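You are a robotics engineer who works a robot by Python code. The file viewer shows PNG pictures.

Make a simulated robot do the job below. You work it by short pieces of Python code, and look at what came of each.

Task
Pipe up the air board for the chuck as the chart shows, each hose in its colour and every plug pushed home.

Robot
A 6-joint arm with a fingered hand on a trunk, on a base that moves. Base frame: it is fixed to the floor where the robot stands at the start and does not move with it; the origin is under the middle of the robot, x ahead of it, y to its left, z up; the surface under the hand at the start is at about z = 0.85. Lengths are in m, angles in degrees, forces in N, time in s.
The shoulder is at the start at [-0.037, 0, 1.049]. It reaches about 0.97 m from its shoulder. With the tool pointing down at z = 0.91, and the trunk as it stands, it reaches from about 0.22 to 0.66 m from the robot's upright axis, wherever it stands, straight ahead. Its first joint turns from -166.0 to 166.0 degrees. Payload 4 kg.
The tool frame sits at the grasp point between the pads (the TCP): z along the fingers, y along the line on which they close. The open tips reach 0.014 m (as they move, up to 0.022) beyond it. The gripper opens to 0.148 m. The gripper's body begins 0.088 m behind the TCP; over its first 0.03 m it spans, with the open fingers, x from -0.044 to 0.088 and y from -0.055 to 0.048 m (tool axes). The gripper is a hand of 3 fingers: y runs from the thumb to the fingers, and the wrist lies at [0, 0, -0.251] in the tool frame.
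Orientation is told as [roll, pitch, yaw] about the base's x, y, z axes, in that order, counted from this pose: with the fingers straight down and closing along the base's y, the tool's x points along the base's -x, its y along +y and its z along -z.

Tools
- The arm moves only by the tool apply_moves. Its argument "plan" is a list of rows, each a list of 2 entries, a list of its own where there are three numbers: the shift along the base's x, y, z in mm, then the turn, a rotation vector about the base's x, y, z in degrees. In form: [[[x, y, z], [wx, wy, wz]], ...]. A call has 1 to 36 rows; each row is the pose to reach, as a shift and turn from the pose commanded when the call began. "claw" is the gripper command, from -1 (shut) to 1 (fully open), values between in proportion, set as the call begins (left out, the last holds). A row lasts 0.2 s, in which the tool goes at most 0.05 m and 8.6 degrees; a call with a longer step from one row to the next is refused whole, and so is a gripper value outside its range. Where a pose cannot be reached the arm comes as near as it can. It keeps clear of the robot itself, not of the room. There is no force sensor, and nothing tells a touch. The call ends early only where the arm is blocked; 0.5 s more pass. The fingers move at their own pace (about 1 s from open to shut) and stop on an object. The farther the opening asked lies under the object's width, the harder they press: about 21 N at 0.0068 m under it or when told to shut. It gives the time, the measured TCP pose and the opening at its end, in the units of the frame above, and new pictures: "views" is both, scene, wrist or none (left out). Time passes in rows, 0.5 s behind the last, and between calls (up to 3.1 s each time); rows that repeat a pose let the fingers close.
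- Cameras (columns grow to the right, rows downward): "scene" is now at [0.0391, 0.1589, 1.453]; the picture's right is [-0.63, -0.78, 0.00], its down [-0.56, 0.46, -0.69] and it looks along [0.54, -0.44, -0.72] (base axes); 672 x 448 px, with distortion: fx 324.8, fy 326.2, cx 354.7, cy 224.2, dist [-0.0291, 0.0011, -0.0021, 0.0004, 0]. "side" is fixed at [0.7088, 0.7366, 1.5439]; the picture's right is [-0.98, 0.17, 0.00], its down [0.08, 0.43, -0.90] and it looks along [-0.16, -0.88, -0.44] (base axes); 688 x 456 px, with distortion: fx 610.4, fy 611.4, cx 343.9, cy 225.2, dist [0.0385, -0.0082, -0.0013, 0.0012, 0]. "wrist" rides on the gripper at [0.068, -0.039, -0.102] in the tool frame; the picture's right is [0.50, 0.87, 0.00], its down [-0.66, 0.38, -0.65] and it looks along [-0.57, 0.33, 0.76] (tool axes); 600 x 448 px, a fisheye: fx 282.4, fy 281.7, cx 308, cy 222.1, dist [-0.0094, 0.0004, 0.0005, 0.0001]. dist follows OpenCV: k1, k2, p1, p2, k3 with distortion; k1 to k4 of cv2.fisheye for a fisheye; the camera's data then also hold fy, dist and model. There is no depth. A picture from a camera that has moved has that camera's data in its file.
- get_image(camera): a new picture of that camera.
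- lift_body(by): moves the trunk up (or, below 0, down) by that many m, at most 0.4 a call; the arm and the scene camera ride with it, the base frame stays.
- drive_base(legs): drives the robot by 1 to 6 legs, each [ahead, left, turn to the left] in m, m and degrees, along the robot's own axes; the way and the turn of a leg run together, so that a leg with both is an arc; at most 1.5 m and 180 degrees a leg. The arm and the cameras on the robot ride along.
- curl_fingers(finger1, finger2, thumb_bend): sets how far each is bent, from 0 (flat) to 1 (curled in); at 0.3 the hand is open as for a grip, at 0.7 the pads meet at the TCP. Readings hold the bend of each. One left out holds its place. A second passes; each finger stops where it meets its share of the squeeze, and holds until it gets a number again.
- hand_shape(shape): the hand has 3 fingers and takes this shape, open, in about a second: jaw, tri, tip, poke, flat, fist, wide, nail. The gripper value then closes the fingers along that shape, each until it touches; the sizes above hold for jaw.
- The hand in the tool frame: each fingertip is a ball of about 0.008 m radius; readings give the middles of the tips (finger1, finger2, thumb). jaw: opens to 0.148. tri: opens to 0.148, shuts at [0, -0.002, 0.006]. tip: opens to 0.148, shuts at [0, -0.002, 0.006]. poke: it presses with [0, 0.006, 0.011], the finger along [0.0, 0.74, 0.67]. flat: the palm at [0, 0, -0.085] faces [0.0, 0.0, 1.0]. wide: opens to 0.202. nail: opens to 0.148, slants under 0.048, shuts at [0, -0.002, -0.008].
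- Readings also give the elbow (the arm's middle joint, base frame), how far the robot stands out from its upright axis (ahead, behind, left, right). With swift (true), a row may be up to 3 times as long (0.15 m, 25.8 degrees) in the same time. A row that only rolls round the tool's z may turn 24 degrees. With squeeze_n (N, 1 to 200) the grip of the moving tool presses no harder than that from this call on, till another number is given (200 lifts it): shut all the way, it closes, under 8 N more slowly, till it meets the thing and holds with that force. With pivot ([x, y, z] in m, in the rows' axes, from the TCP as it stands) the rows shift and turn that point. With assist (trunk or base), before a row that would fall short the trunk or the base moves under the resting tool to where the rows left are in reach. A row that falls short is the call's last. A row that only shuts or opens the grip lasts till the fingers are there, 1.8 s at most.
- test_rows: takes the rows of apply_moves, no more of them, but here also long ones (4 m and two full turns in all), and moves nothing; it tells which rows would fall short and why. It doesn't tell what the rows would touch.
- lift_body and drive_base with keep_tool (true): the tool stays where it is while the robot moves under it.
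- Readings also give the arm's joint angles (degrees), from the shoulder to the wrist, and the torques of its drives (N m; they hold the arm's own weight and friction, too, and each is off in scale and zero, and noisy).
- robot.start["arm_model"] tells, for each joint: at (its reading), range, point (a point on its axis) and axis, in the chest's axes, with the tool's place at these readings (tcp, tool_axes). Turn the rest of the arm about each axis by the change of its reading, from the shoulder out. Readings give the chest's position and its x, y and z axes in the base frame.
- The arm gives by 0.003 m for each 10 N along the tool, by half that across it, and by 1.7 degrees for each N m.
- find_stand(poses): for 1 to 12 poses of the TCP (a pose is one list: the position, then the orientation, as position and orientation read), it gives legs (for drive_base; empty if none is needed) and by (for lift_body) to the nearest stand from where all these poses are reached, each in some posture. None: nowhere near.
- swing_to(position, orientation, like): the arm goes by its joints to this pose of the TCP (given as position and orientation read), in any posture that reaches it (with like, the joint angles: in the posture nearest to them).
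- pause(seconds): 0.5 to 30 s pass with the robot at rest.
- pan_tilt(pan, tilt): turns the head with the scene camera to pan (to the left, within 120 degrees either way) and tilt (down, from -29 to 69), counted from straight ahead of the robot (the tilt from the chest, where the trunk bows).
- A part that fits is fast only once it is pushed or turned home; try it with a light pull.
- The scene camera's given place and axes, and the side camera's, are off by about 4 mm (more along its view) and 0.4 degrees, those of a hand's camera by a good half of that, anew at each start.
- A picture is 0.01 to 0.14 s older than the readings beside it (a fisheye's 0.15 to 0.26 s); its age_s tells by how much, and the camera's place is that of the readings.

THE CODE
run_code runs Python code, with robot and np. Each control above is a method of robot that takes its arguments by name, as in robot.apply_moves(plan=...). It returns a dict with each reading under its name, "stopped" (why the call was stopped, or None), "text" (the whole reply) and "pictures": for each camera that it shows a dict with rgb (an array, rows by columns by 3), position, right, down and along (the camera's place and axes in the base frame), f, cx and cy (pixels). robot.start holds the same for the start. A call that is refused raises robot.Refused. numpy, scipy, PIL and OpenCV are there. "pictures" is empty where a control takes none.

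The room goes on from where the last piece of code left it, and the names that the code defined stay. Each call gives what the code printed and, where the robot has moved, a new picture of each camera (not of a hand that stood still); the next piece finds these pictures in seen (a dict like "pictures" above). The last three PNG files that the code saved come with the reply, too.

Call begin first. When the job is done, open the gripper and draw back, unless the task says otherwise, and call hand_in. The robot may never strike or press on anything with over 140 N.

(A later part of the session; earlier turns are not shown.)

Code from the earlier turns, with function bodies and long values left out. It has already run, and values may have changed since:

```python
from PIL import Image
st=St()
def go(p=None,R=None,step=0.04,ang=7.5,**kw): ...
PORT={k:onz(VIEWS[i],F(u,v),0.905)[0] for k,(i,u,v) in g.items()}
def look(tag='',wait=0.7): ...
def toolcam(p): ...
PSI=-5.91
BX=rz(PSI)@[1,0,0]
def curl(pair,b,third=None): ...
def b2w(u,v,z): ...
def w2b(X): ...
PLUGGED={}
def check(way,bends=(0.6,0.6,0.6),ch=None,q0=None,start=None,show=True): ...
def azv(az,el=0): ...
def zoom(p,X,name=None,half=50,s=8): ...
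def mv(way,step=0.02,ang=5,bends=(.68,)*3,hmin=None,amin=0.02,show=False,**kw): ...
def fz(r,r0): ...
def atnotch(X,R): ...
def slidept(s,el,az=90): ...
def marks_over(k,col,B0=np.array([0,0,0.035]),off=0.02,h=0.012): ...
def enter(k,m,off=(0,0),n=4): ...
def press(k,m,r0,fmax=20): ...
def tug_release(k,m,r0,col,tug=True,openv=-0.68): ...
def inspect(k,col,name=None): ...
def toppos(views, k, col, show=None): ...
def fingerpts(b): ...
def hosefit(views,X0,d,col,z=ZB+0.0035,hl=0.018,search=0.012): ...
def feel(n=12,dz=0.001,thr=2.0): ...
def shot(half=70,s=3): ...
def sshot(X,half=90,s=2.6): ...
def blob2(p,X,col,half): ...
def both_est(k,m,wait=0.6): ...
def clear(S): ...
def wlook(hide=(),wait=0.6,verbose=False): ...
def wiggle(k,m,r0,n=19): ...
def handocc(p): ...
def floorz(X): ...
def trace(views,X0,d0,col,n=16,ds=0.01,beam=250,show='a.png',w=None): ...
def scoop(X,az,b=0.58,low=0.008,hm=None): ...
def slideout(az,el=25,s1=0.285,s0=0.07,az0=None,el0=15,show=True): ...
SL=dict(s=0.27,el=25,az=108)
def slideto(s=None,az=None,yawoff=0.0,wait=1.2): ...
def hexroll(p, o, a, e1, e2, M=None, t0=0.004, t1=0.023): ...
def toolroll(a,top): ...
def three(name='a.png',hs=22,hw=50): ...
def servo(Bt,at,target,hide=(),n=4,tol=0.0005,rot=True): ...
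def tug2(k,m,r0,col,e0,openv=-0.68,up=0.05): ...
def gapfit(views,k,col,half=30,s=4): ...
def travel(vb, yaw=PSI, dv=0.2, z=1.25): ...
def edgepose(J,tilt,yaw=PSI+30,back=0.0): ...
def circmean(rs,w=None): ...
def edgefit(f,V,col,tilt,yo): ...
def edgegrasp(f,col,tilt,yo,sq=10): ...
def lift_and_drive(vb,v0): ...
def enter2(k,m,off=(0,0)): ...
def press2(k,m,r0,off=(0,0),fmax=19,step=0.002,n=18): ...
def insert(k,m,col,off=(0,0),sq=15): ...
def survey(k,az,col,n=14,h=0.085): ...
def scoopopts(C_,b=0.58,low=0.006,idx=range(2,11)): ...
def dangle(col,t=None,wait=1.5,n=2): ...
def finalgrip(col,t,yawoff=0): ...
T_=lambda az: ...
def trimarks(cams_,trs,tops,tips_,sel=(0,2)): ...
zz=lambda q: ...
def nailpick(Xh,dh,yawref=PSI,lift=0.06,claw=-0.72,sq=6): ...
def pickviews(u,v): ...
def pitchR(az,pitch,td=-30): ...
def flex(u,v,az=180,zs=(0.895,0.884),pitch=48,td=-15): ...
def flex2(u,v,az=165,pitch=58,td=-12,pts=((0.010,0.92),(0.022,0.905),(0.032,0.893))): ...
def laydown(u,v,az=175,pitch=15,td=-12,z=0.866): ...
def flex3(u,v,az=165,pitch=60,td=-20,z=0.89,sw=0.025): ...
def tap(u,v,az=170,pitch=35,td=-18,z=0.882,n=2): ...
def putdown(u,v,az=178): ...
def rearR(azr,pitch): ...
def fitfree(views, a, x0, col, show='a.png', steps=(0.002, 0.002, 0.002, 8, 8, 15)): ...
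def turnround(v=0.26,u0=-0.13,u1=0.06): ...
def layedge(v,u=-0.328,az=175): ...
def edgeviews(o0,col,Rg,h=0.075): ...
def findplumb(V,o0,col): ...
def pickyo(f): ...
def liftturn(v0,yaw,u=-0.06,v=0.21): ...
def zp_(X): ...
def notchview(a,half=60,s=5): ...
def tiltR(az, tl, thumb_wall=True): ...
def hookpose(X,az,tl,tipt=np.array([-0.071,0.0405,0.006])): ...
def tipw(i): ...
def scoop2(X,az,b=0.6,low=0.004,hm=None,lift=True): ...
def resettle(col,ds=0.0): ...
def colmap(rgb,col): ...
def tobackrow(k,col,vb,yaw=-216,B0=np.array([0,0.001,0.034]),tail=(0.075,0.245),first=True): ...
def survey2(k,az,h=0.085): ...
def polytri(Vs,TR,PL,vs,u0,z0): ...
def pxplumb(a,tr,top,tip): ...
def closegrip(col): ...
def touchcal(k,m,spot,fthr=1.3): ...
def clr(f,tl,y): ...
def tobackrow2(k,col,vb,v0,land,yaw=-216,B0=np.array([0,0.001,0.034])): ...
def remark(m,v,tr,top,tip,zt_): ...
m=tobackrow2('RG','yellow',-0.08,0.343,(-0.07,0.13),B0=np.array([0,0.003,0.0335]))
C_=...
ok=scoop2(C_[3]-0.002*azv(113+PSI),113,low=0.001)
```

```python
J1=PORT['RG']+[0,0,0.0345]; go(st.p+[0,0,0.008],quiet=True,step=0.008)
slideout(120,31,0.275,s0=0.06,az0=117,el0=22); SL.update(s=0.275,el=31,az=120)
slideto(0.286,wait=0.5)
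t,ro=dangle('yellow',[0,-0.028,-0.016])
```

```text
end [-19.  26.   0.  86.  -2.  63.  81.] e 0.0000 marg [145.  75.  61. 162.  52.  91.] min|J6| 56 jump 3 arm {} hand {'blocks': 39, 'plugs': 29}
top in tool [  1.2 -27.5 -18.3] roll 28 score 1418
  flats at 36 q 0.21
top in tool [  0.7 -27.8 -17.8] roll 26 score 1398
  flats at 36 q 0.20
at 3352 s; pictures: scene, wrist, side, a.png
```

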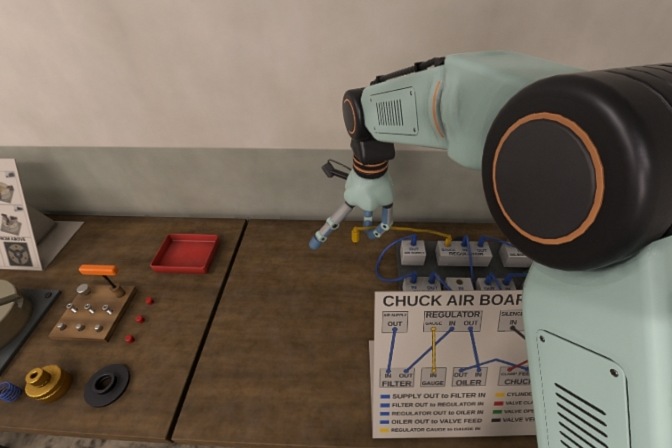

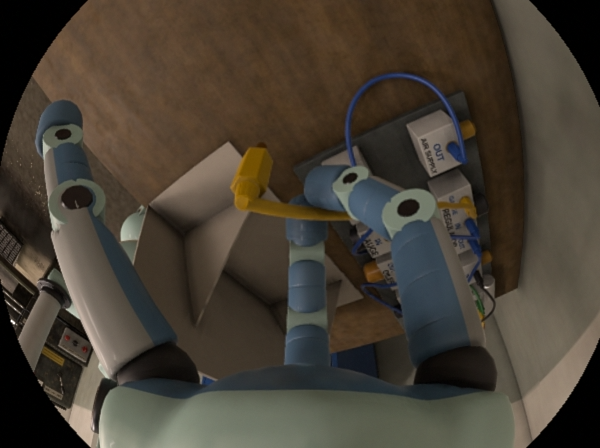

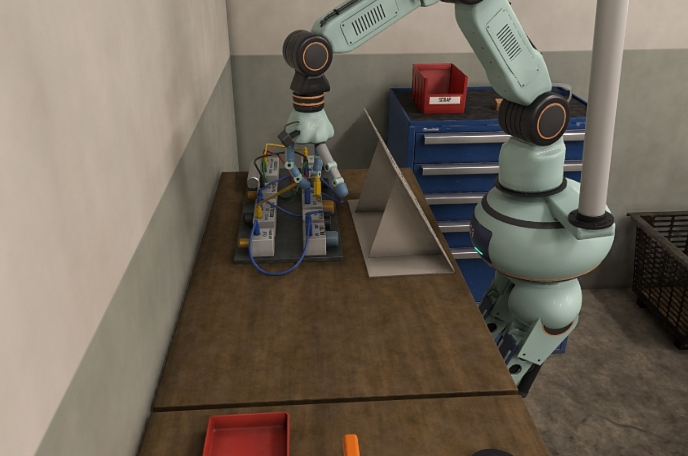

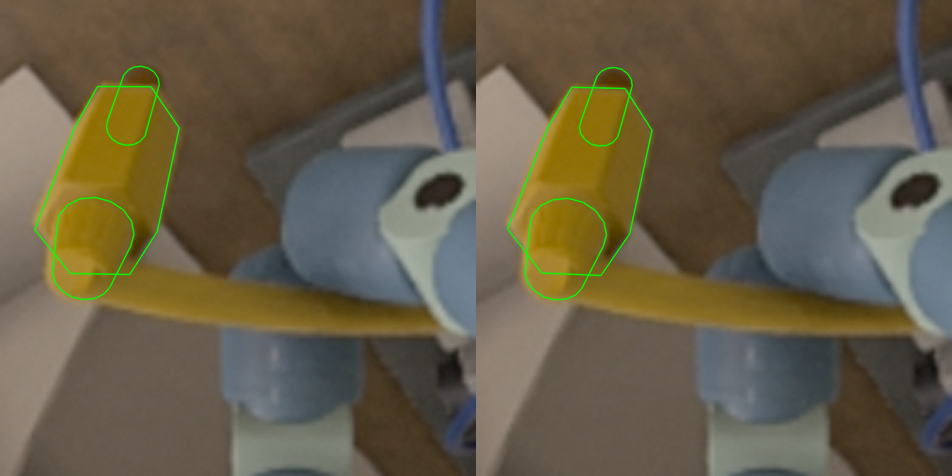

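```python
for s,az in [(0.292,141),(0.297,141),(0.305,141)]:
    R_=T_(az); p_=atnotch(slidept(s,SL['el'],az),R_)
    print(s,az,np.round(w2b(p_),3)); check([(p_,R_)],bends=(.71,.71,0.0))
    check([(p_,R_)],bends=(.71,.71,0.45))
print(st.r['joint angles'], st.r.get('bends'), [k for k in st.r.keys()])
```

```text
0.292 141 [-0.079  0.058  1.086]
end [-17.  13.   0. 105.  -2.  57.  58.] e 0.0000 marg [145.  96.  42. 162.  54.  95.] min|J6| 57 jump 6 arm {} hand {'chart': 18}
end [-17.  13.   0. 105.  -2.  57.  58.] e 0.0000 marg [145.  96.  42. 162.  54.  95.] min|J6| 57 jump 6 arm {} hand {'chart': 26}
0.297 141 [-0.082  0.061  1.089]
end [-17.  12.   0. 106.  -2.  57.  59.] e 0.0000 marg [145.  96.  41. 162.  54.  95.] min|J6| 57 jump 6 arm {} hand {'chart': 14}
end [-17.  12.   0. 106.  -2.  57.  59.] e 0.0000 marg [145.  96.  41. 162.  54.  95.] min|J6| 57 jump 6 arm {} hand {'chart': 24}
0.305 141 [-0.088  0.065  1.093]
end [-18.  11.   0. 106.  -2.  57.  60.] e 0.0000 marg [144.  95.  41. 162.  53.  95.] min|J6| 57 jump 6 arm {} hand {'chart': 9}
end [-18.  11.   0. 106.  -2.  57.  60.] e 0.0000 marg [144.  95.  41. 162.  53.  95.] min|J6| 57 jump 6 arm {} hand {'chart': 19}
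[-20.0, 25.7, 0.0, 85.2, -2.2, 63.7, 82.5] None ['stopped', 'text', 'clock', 'position', 'orientation', 'opening', 'shape', 'bend', 'fingertips', 'joint angles', 'joint torques', 'elbow', 'trunk travel left (down, up)', 'robot x, y, heading', 'stands out', 'chest position', 'chest axes', 'head pan, tilt', 'pictures']
at 3352 s; pictures: none, as the robot has not moved
```

```python
curl('A',None,0.45)
slideto(0.292,az=139,wait=.5); slideto(0.296,wait=.5)
t,ro=dangle('yellow',[0,-0.018,-0.015]); print(t,ro,SL)
```

```text
top in tool [  0.9 -18.2 -17.7] roll 53 score 1523
  flats at 0 q 0.22
top in tool [  0.7 -18.2 -17.3] roll 52 score 1492
  flats at 2 q 0.23
[ 0.0007 -0.0182 -0.0173] 2 {'s': 0.296, 'el': 31, 'az': 139}
at 3365 s; pictures: scene, wrist, side, a.png
```

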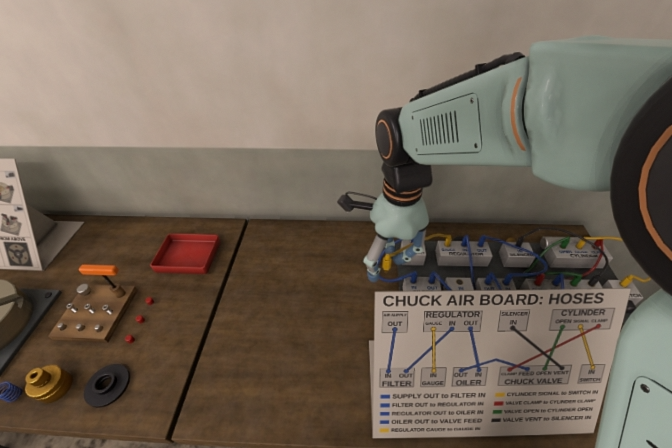

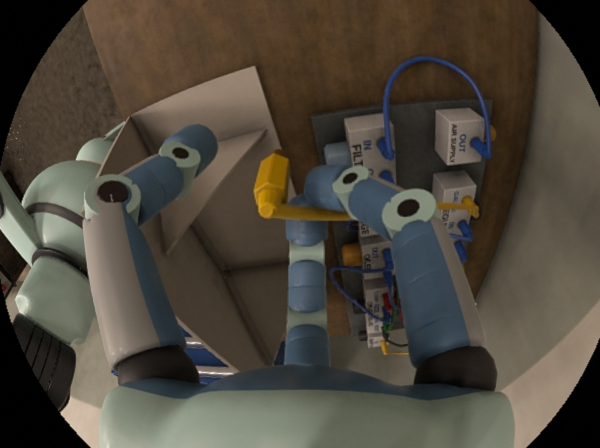

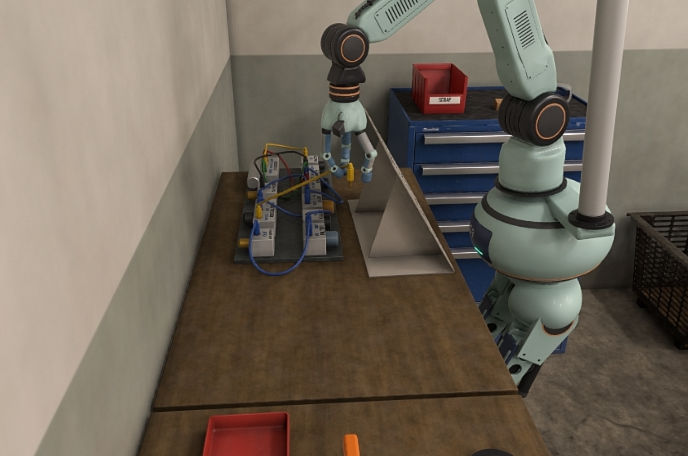

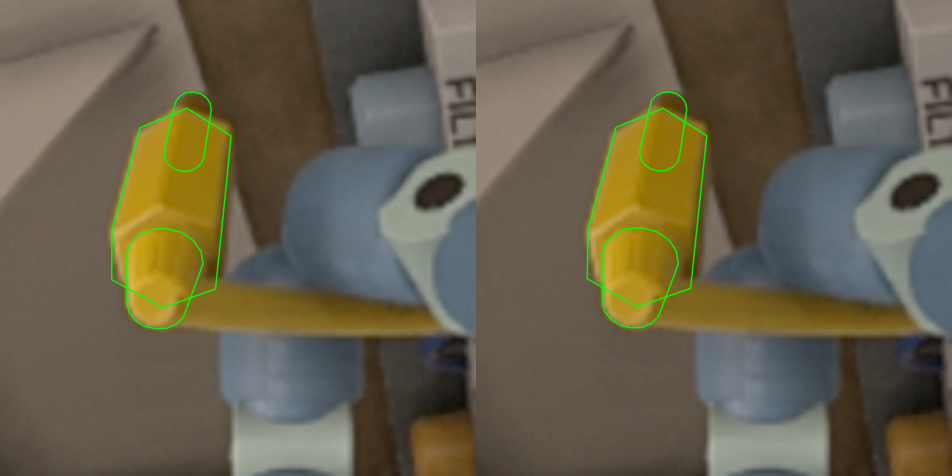

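```python
m=finalgrip('yellow',t)
if m: print({k:np.round(m[k],4) for k in ['A','B','a']})
```

```text
top in tool [-0.4 -9.7 -9.7] roll 4 score 1008
(54, 0.497362481609985) {'s': np.float64(0.3026660621079205), 'el': 31, 'az': 139}
[[6.5, 4.8, 5.1], [-6.4, 5.3, 5.4], [0.3, -16.8, 8.5]]
[[5.7, 5.0, 4.7], [-5.1, 7.0, 4.4], [-0.3, -16.1, 8.6]] 0.0037
top [  0.4  -5.1 -14.7] tip [-1.9  2.9 34.6] tilt x,y [-2.6  9.2] res [-0.   0.8  2.6 -0.4]
   px [295.7 220.1] [309.4 171.2] scores 0.86 0.34
{'A': array([ 0.0004, -0.0051, -0.0147]), 'B': array([-0.0019,  0.0029,  0.0346]), 'a': array([-0.0447,  0.1606,  0.986 ])}
at 3375 s; pictures: scene, wrist, side, a.png
```

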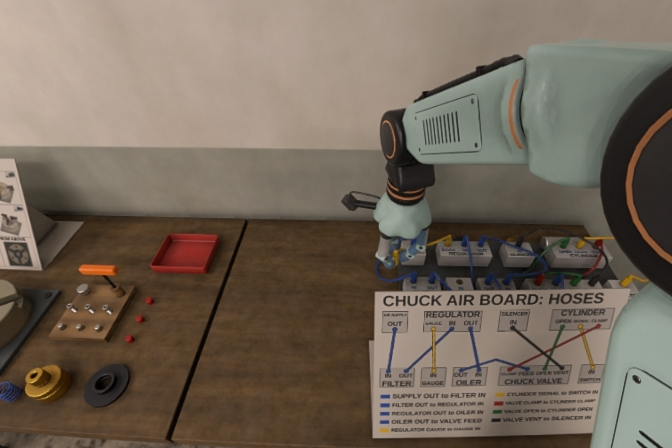

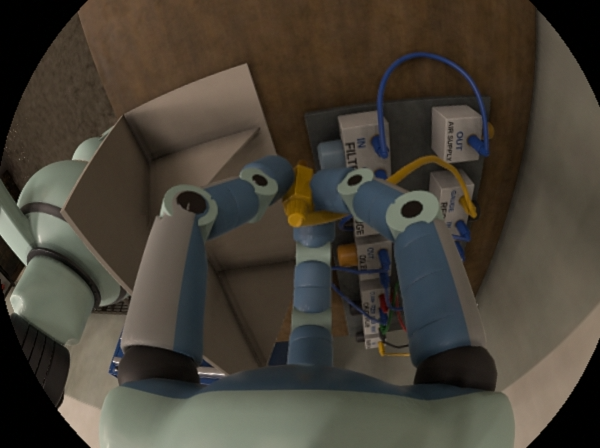

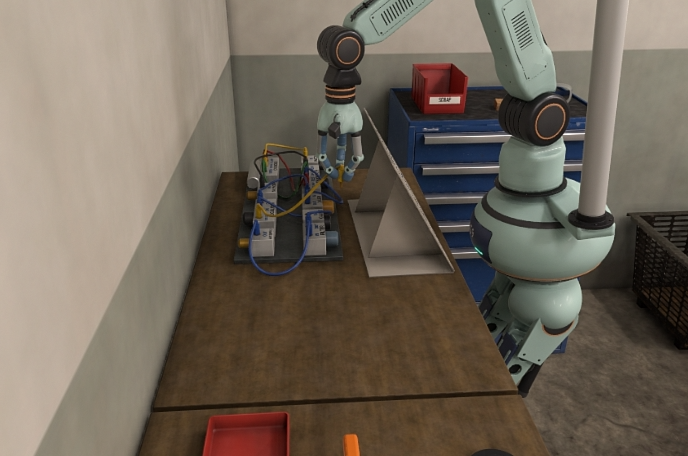

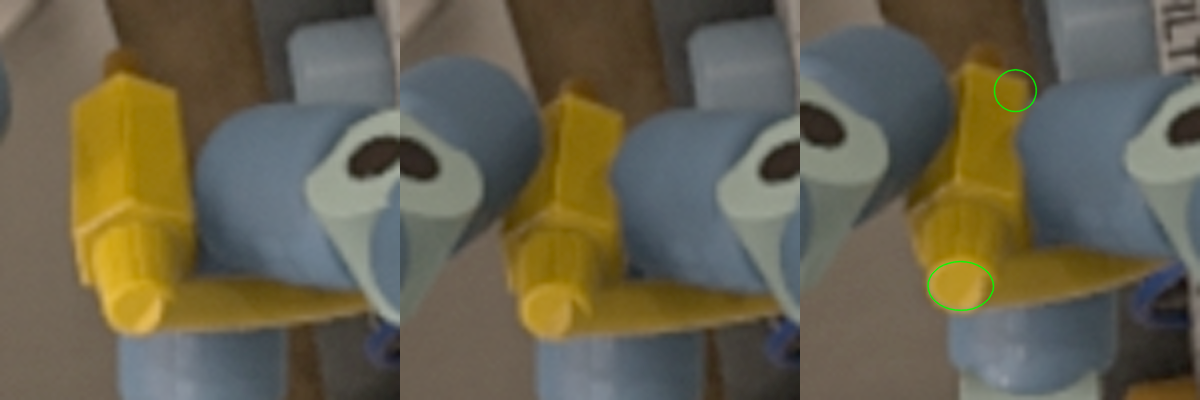

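```python
print(np.round(w2b(st.p),3))
way=[(b2w(-0.05,0.02,1.12),T_(150)),(b2w(-0.025,-0.04,1.16),T_(180)),(b2w(-0.012,-0.10,1.17),T_(215))]
for p,R in way: print(np.linalg.norm(p+[0,0,0.012]-J1).round(3))
check(way); 
for az in (225,240,255,270):
    print(az,end=' '); check(way+[(b2w(-0.012,-0.112,1.005),T_(az)),(b2w(0,-0.112,0.926),T_(az))])
mv(way,step=0.015); a=look(wait=0.5)
```

```text
[-0.068  0.061  1.082]
0.285
0.281
0.276
end [  4.  15.   0.  87.   0.  72. -37.] e 0.0000 marg [150.  97.  46. 162.  43. 120.] min|J6| 60 jump 8 arm {} hand {}
225 end [  5.  34.   0. 100.   1.  40. -49.] e 0.0000 marg [150.  84.  46. 162.  43. 120.] min|J6| 40 jump 8 arm {} hand {'blocks': 7, 'plugs': 15}
240 end [  5.  34.   0. 100.   1.  40. -64.] e 0.0000 marg [150.  84.  46. 162.  43. 108.] min|J6| 40 jump 8 arm {} hand {'blocks': 7, 'plugs': 24}
255 end [  5.  34.   0. 100.   1.  40. -79.] e 0.0000 marg [150.  84.  46. 162.  43.  93.] min|J6| 40 jump 8 arm {} hand {'blocks': 7, 'plugs': 15}
270 end [  5.  34.   0. 100.   1.  40. -94.] e 0.0000 marg [150.  84.  46. 162.  43.  78.] min|J6| 40 jump 8 arm {} hand {'blocks': 7, 'plugs': 11}
at 3379 s; pictures: scene, wrist, side
```

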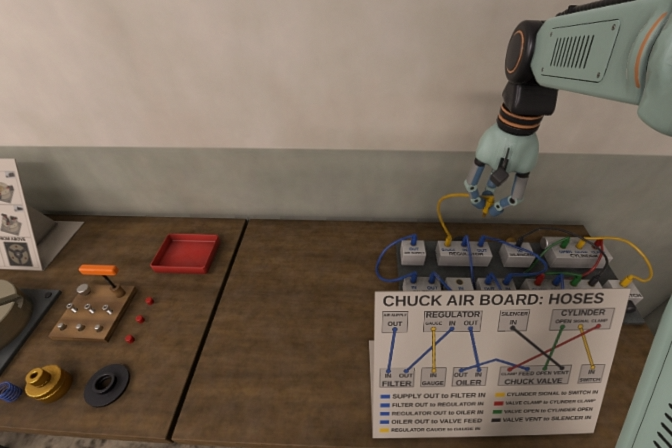

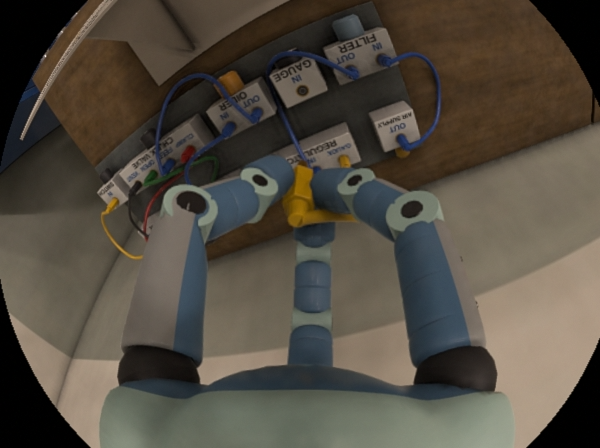

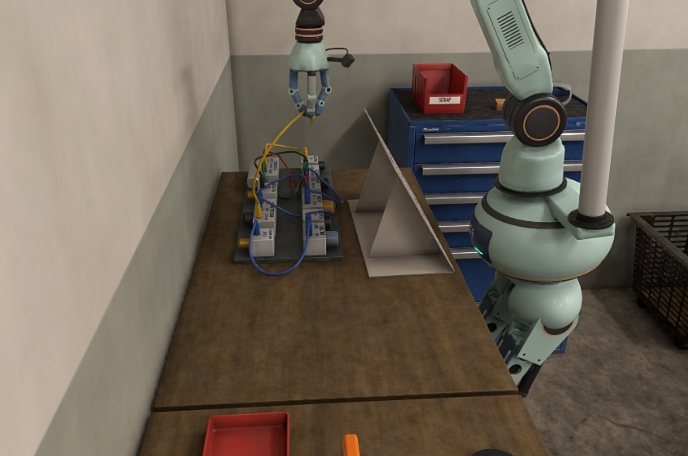

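```python
mv([(b2w(-0.012,-0.112,1.08),T_(240)),(b2w(-0.012,-0.112,1.005),T_(240))],step=0.015); a=look(wait=0.5)
v=wlook(wait=.5); imz,trz=zoom(toolcam(v),np.array([0,0,.004]),half=50,s=8); Image.fromarray(imz).save('a.png')
```

```text
at 3383 s; pictures: scene, wrist, side, a.png
```

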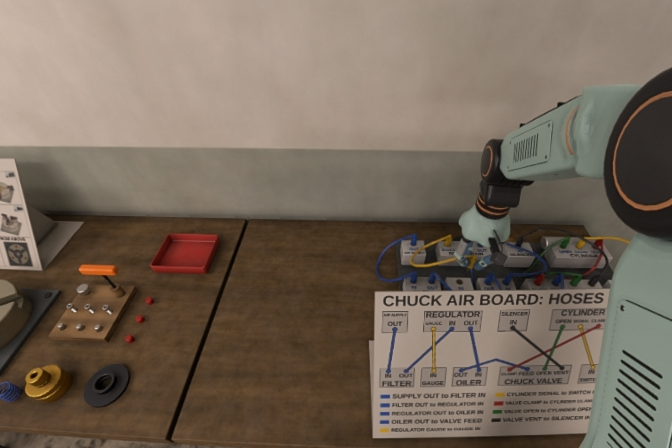

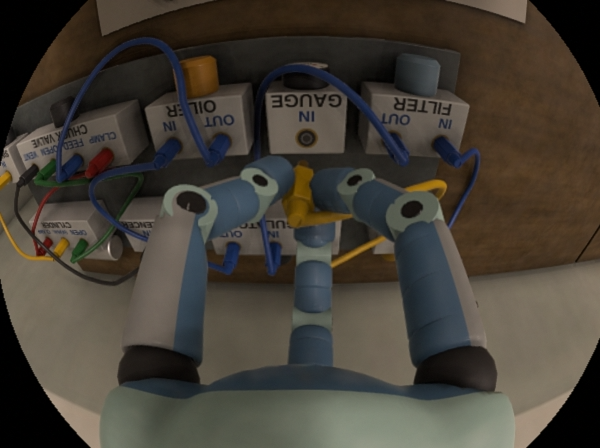

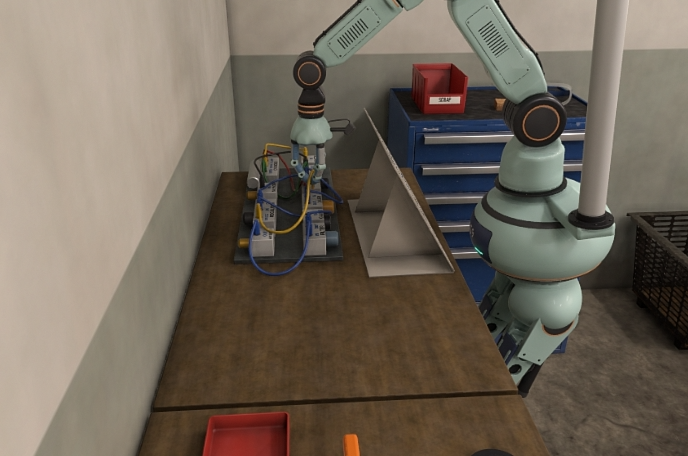

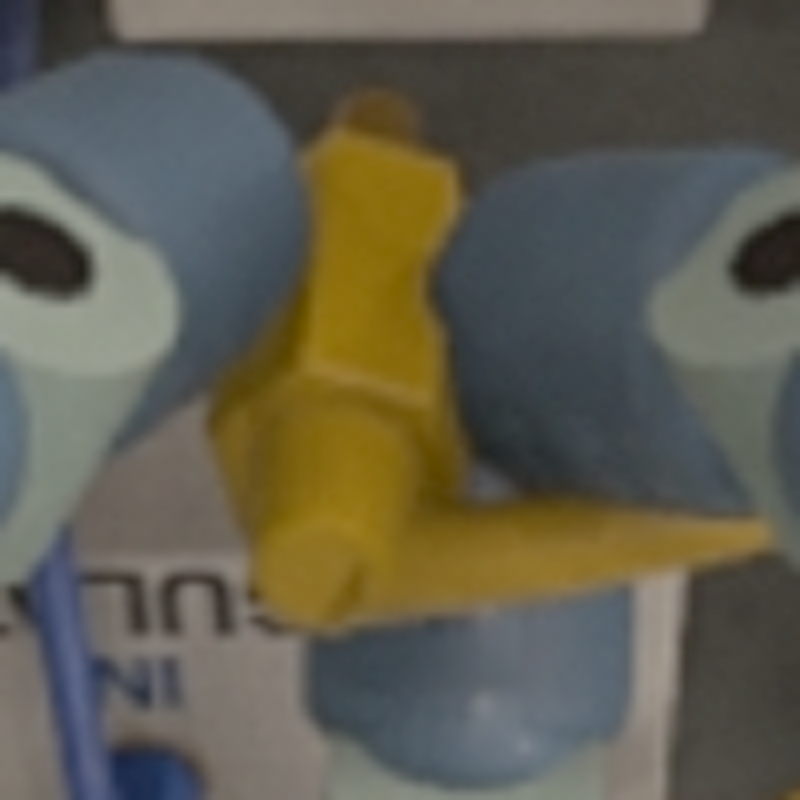

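```python
remark(m,v,trz,(311,576),(378,132),0.0355)
m2=marks_over('GI','yellow',m['B'].copy())
print({k:np.round(m2[k],4) for k in ['A','B','a']})
v=wlook(wait=.5); imz,trz=zoom(toolcam(v),np.array([0,0,.004]),half=50,s=8); Image.fromarray(imz).save('a.png')
```

```text
[ -0.3  -5.4 -14.4  -0.6  -2.   35.5] [-0.4  3.8]
top [ -0.7  -5.2 -13.9] tip [-1.8 -1.4 36. ] tilt x,y [-1.3  4.4] res [-0.  -0.5 -1.2  0.1]
   px [294.3 220.5] [302.7 166.7] scores 0.71 0.71
{'A': array([-0.0007, -0.0052, -0.0139]), 'B': array([-0.0018, -0.0014,  0.036 ]), 'a': array([-0.0226,  0.076 ,  0.9969])}
at 3386 s; pictures: scene, wrist, side, a.png
```

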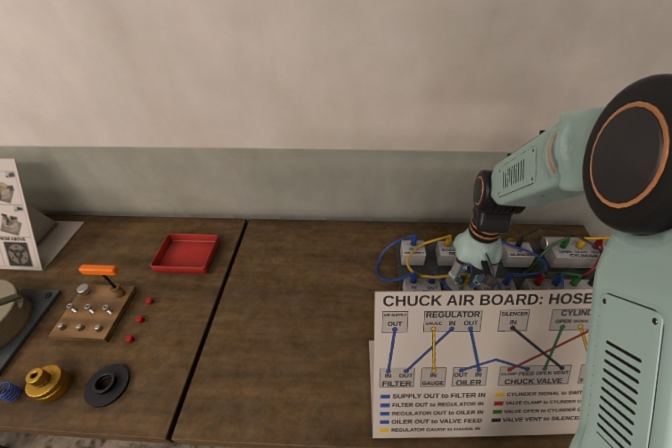

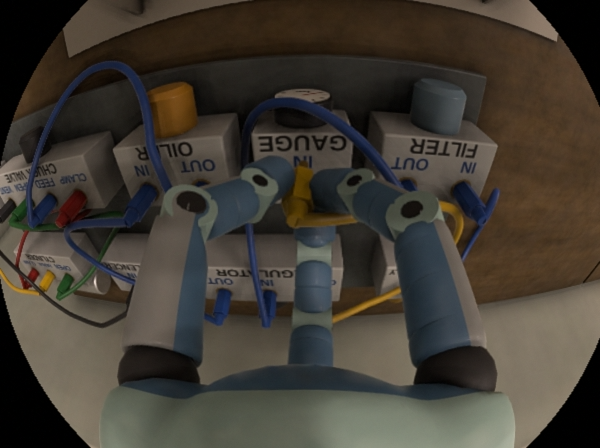

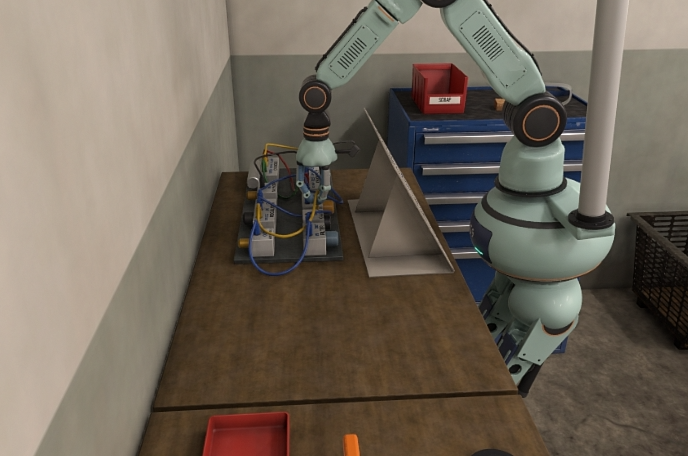

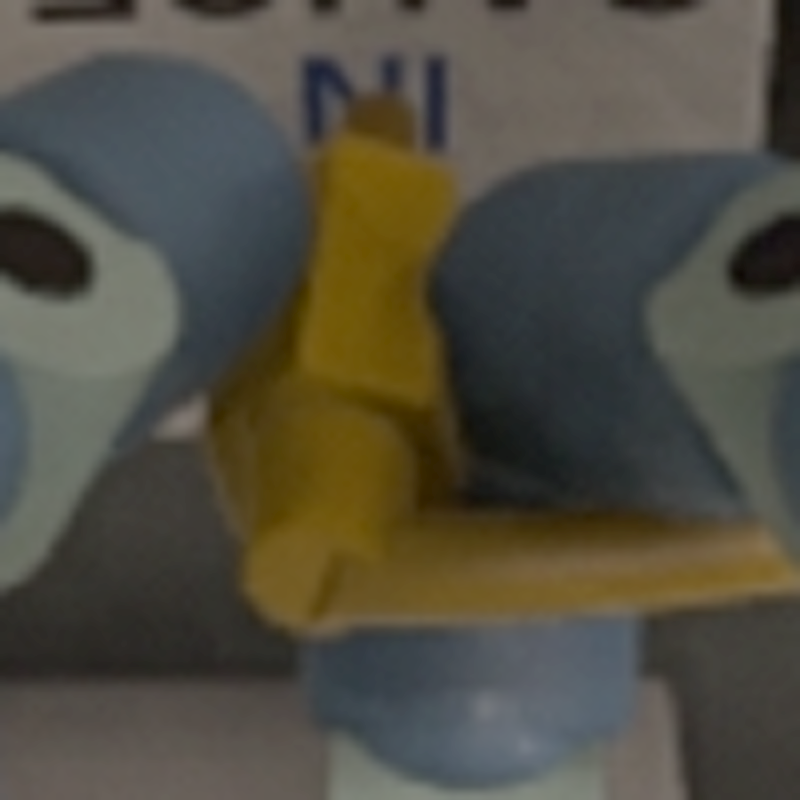

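```python
remark(m,v,trz,(300,578),(380,132),0.0357)
ez,F,im=touchcal('GI',m,-0.014*BX); zt_=m['B'][2]+ez/1000; print(ez,F,zt_)
v=wlook(wait=.5); imz,trz=zoom(toolcam(v),np.array([0,0,.004]),half=50,s=8); Image.fromarray(imz).save('a.png'); Image.fromarray(im).save('b.png')
```

```text
[ -0.9  -5.7 -14.1  -0.7  -1.8  35.7] [0.3 4.4]
servo [[-9.7, 0.2, 13.3], [0.0, -0.4, 6.6]] tilt [ 0. -0.]
touch [(4.2, -0.3), (3.5, -0.3), (1.6, -0.4), (1.2, -0.2), (0.9, 2.1)]
0.9025792066493787 2.083981078881166 0.03660257920664938
at 3395 s; pictures: scene, wrist, side, a.png, b.png
```

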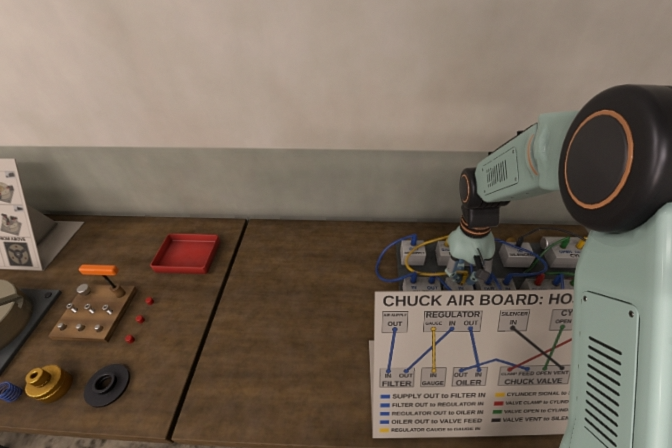

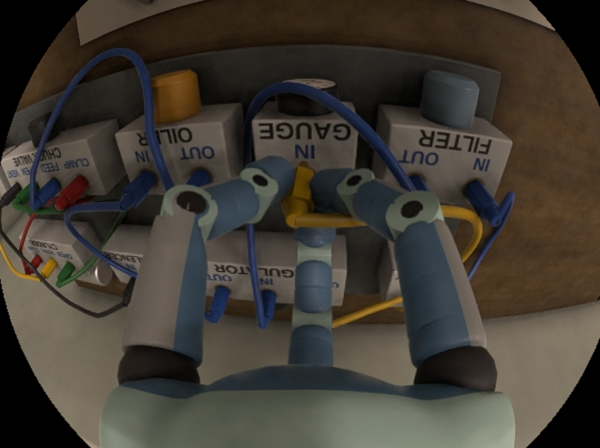

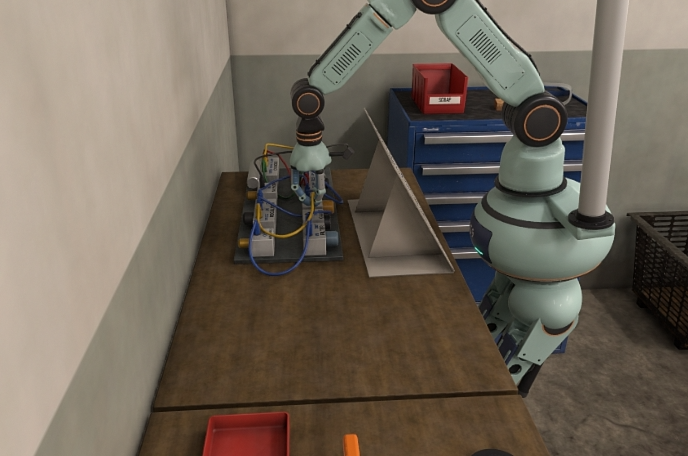

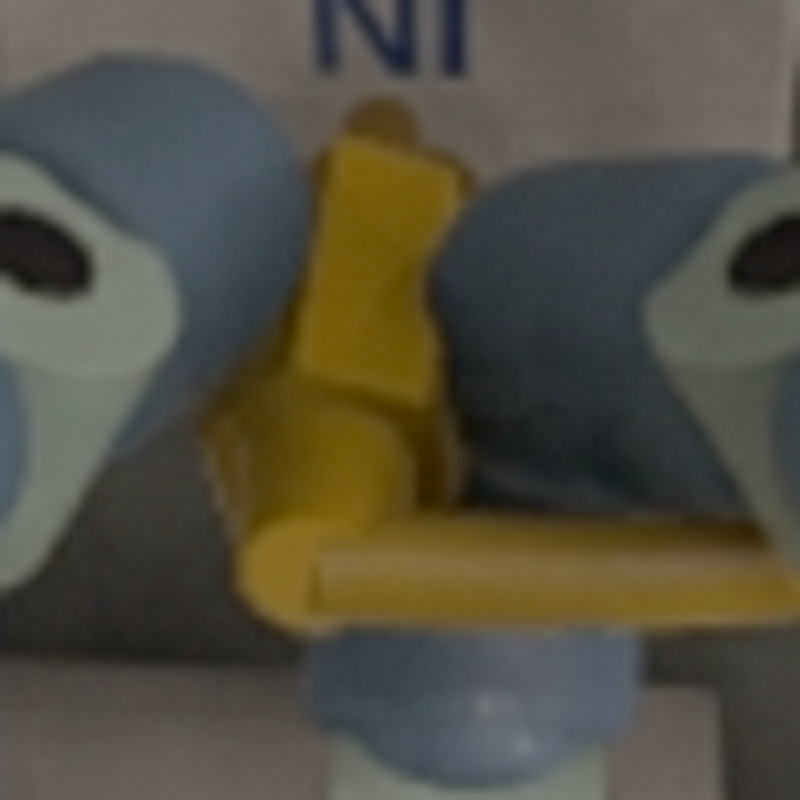

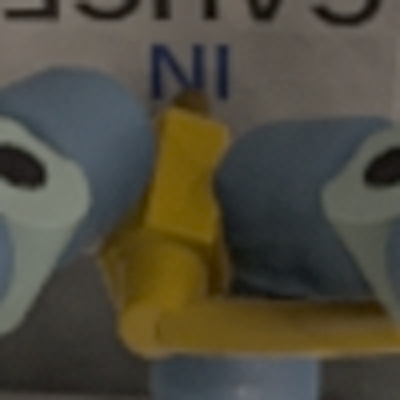

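```python
remark(m,v,trz,(293,577),(383,134),zt_)
done=insert('GI',m,'yellow',sq=14)
```

```text
[ -1.8  -5.7 -13.2  -1.2  -1.3  36.6] [0.7 5. ]
servo [[-13.9, -0.3, 6.8], [1.6, 1.0, 6.0], [0.5, -0.2, 5.3], [0.5, -0.2, 5.3]] tilt [0.1 0.1]
enter [([0.3, -0.9, -1.6], 0.1), ([0.4, -0.7, -1.5], -0.6), ([-0.1, 1.0, -2.5], 0.0), ([-0.7, -0.2, -4.2], 1.2)]
press [(-6.0, 4.0), (-7.4, 2.9), (-9.8, 4.3), (-10.0, 6.8), (-10.3, 9.2), (-11.8, 12.0), (-14.5, 9.7), (-16.1, 10.3), (-16.9, 14.6), (-17.1, 17.8), (-16.7, 20.6)] xy [ 0.4 -1.4] open 0.0046
tug [(-16.4, 7.7), (-16.1, 4.2), (-16.7, 1.6), (-16.5, -0.4), (-16.1, -3.2), (-16.6, 17.5)] HELD
GI done
at 3427 s; pictures: scene, wrist, side, a.png
```

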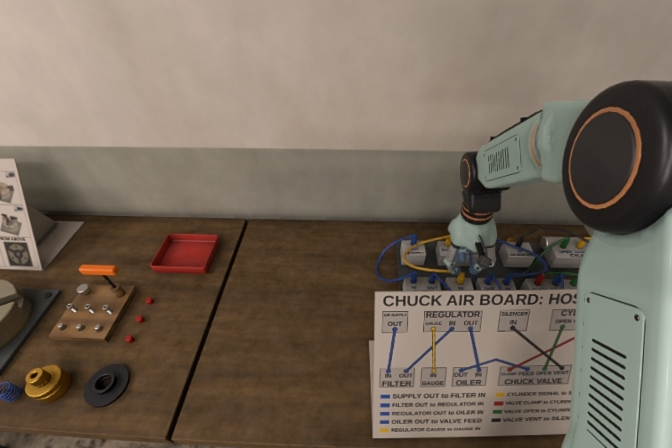

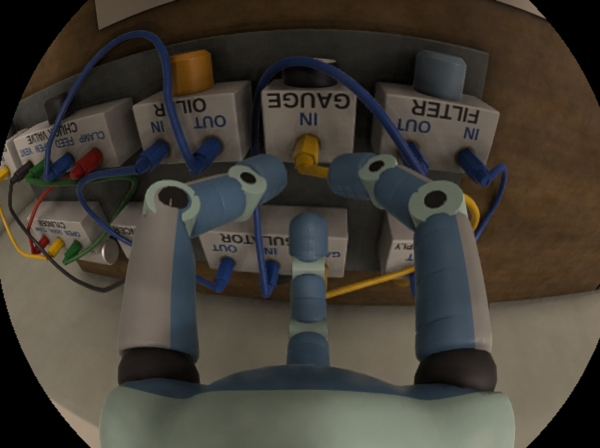

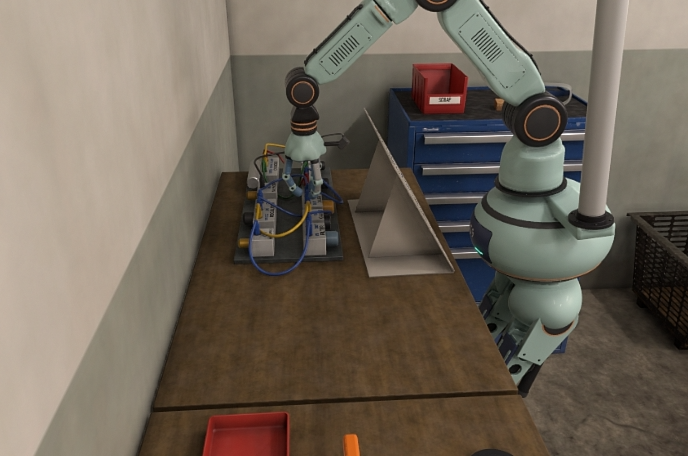

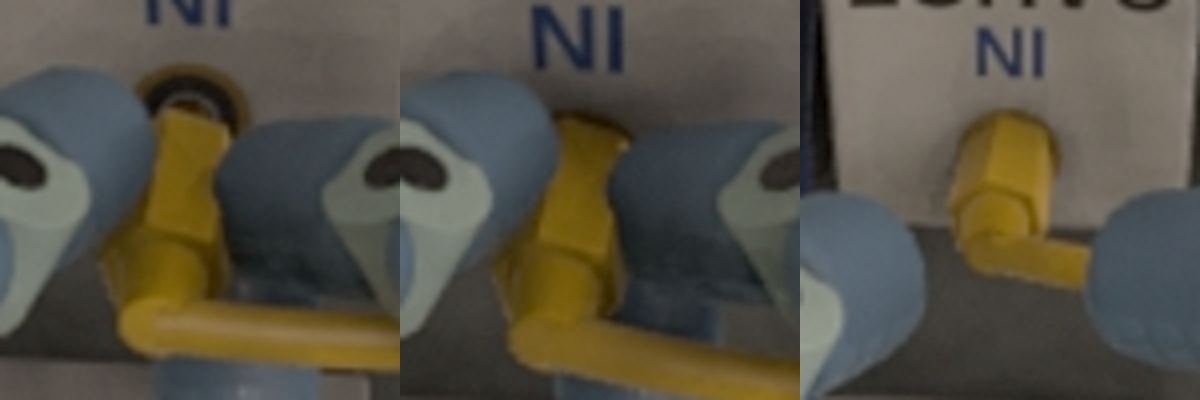

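```python
print(np.round(w2b(st.p),3))
mv([(b2w(0.0,-0.112,1.03),T_(240))],step=0.015,bends=(.55,)*3); a=look(wait=.5)
print(PLUGGED, {k:np.round(w2b(p),4).tolist() for k,p in PORT.items()})
```

```text
[-0.002 -0.107  0.974]
{'FI': 'blue', 'SUP': 'blue', 'CC': 'red', 'VC': 'red', 'SW': 'yellow', 'CS': 'yellow', 'OO': 'blue', 'VF': 'blue', 'CO': 'green', 'VO': 'green', 'SIL': 'black', 'VV': 'black', 'RO': 'blue', 'OI': 'blue', 'RI': 'blue', 'FO': 'blue', 'RG': 'yellow', 'GI': 'yellow'} {'SUP': [0.1204, -0.012, 0.9054], 'RG': [0.1202, -0.1033, 0.9054], 'RI': [0.1202, -0.1473, 0.9054], 'RO': [0.1202, -0.1912, 0.9054], 'SIL': [0.12, -0.2923, 0.9054], 'CO': [0.1199, -0.413, 0.9054], 'CS': [0.1197, -0.4569, 0.9054], 'CC': [0.1197, -0.5009, 0.9054], 'FI': [0.0, 0.0, 0.9054], 'FO': [0.0, -0.0441, 0.9054], 'GI': [-0.0, -0.1122, 0.9054], 'OO': [-0.0, -0.1803, 0.9054], 'OI': [-0.0, -0.2243, 0.9054], 'VC': [0.0001, -0.301, 0.9054], 'VF': [0.0, -0.3451, 0.9054], 'VO': [0.0001, -0.3889, 0.9054], 'VV': [0.0, -0.4328, 0.9054], 'SW': [-0.0001, -0.5116, 0.9054]}
at 3429 s; pictures: scene, wrist, side
```

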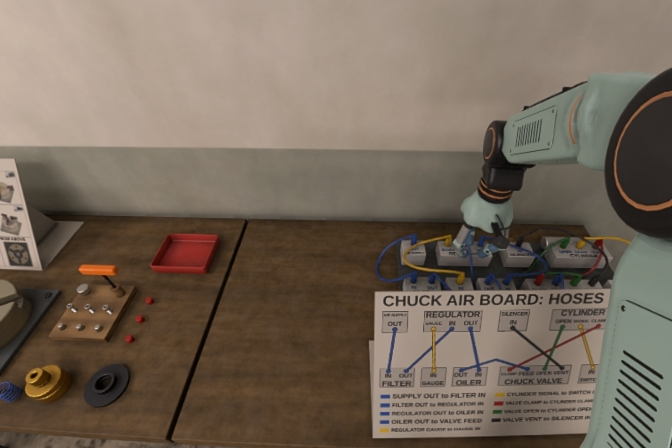

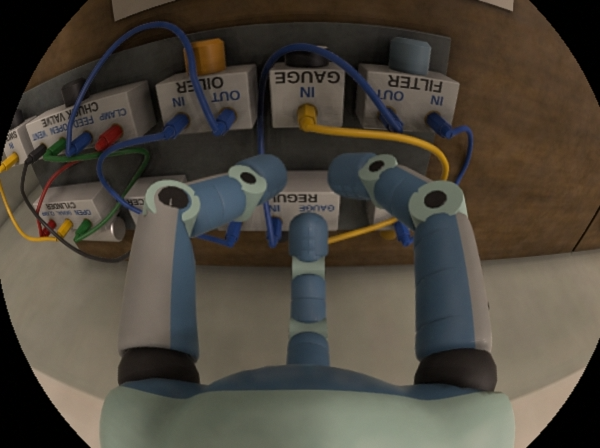

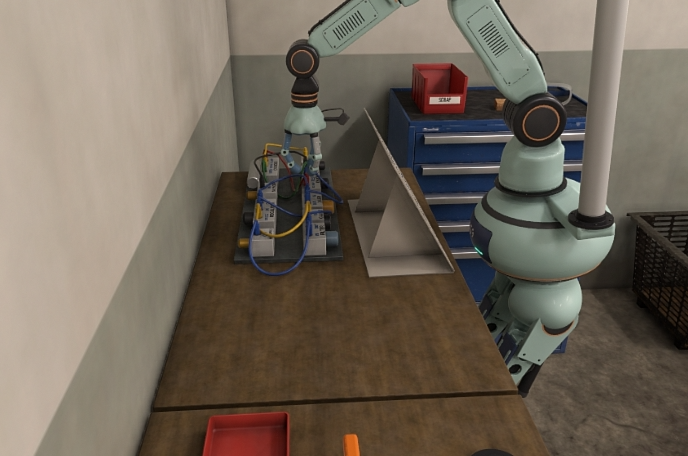

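```python
mv([(b2w(0.03,-0.10,1.05),T_(240))],step=0.02,bends=(.55,)*3); go(claw=0.3,quiet=True)
SV={}
for vv in (-0.03,-0.17,-0.31,-0.45):
    try:
        mv([(b2w(0.03,vv,1.05),T_(240))],step=0.03,bends=(.4,)*3,show=True)
        SV[('f',vv)]=wlook(wait=.7)
    except RuntimeError as e: print(vv,e)
ims=[ (255*(p['rgb']/255.)**0.75).astype(np.uint8) for p in SV.values()]
while len(ims)<4: ims.append(ims[-1]*0)
Image.fromarray(np.vstack([np.hstack(ims[:2]),np.hstack(ims[2:4])])).save('a.png')
```

```text
end [ -4.  28.   0.  88.  -0.  59. -54.] e 0.0000 marg [160.  90.  59. 164.  56. 113.] min|J6| 59 jump 3 arm {} hand {}
end [ 11.  28.   0.  87.   1.  60. -70.] e 0.0000 marg [153.  90.  59. 163.  55. 102.] min|J6| 59 jump 3 arm {} hand {}
end [ 25.  34.   0.  76.   3.  64. -84.] e 0.0000 marg [139.  84.  62. 161.  51.  88.] min|J6| 60 jump 3 arm {} hand {}
end [ 36.  47.   0.  53.   3.  75. -95.] e 0.0000 marg [128.  71.  51. 161.  40.  77.] min|J6| 66 jump 6 arm {} hand {}
at 3439 s; pictures: scene, wrist, side, a.png
```

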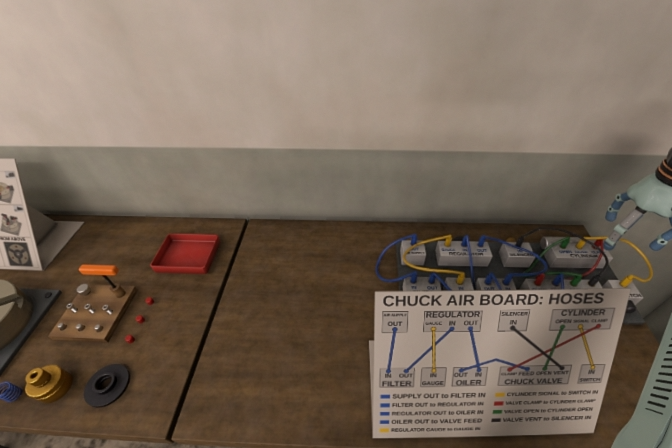

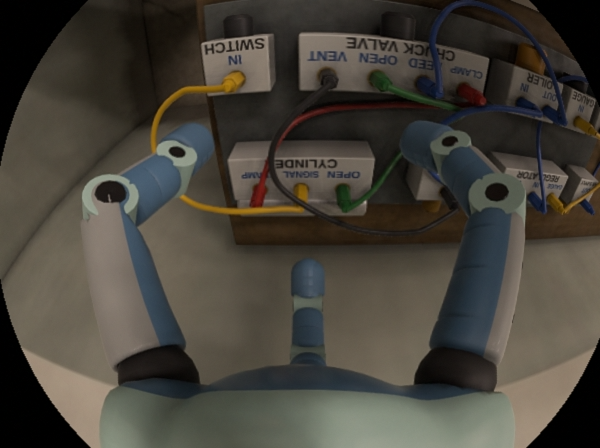

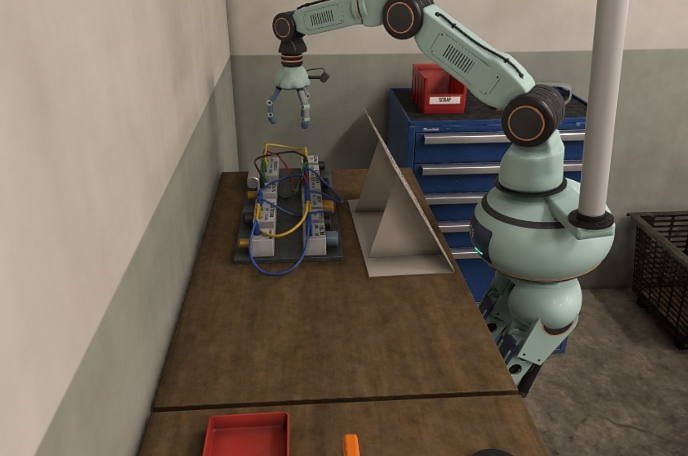

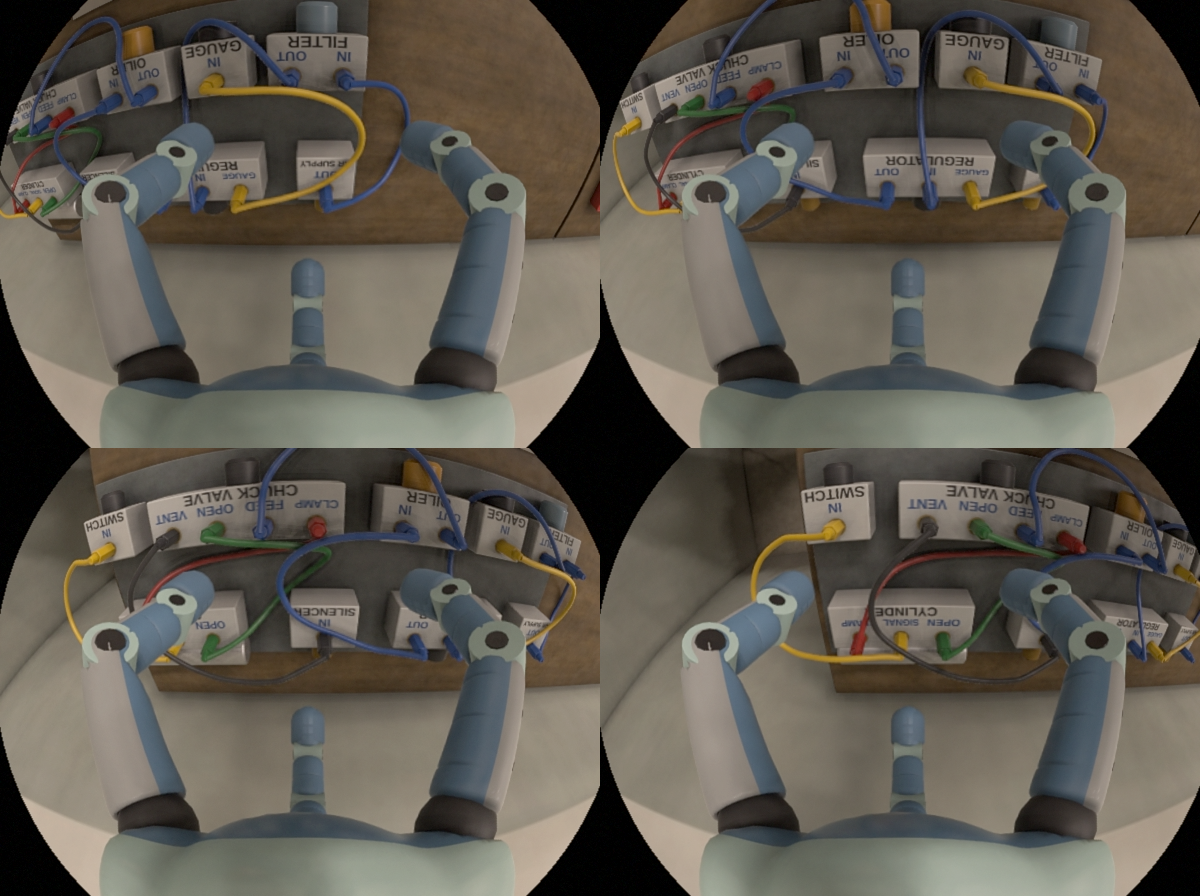

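```python
try:
    mv([(b2w(0.03,-0.40,1.07),T_(180)),(b2w(0.04,-0.40,1.07),T_(120)),(b2w(0.05,-0.40,1.05),T_(60))],step=0.03,ang=8,bends=(.4,)*3,show=True)
    for vv in (-0.46,-0.36,-0.20,-0.06):
        mv([(b2w(0.05,vv,1.05),T_(60))],step=0.03,bends=(.4,)*3,show=True)
        SV[('b',vv)]=wlook(wait=.7)
except RuntimeError as e: print(e)
ims=[ (255*(p['rgb']/255.)**0.75).astype(np.uint8) for k,p in SV.items() if k[0]=='b']
if ims:
    while len(ims)<4: ims.append(ims[-1]*0)
    Image.fromarray(np.vstack([np.hstack(ims[:2]),np.hstack(ims[2:4])])).save('a.png')
```

```text
end [32. 45.  0. 57.  3. 73. 89.] e 0.0000 marg [128.  71.  52. 161.  40.  83.] min|J6| 73 jump 6 arm {} hand {}
end [36. 53.  0. 42.  3. 80. 85.] e 0.0000 marg [128.  65.  40. 161.  35.  85.] min|J6| 76 jump 9 arm {} hand {}
end [28. 41.  0. 64.  3. 70. 92.] e 0.0000 marg [130.  69.  47. 161.  38.  80.] min|J6| 70 jump 6 arm {} hand {}
end [ 14.  32.   0.  80.   2.  63. 107.] e 0.0000 marg [138.  79.  66. 161.  47.  65.] min|J6| 63 jump 3 arm {} hand {}
end [ -1.  30.   0.  83.  -0.  61. 122.] e 0.0000 marg [153.  87.  64. 163.  53.  50.] min|J6| 61 jump 3 arm {} hand {}
at 3452 s; pictures: scene, wrist, side, a.png
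```

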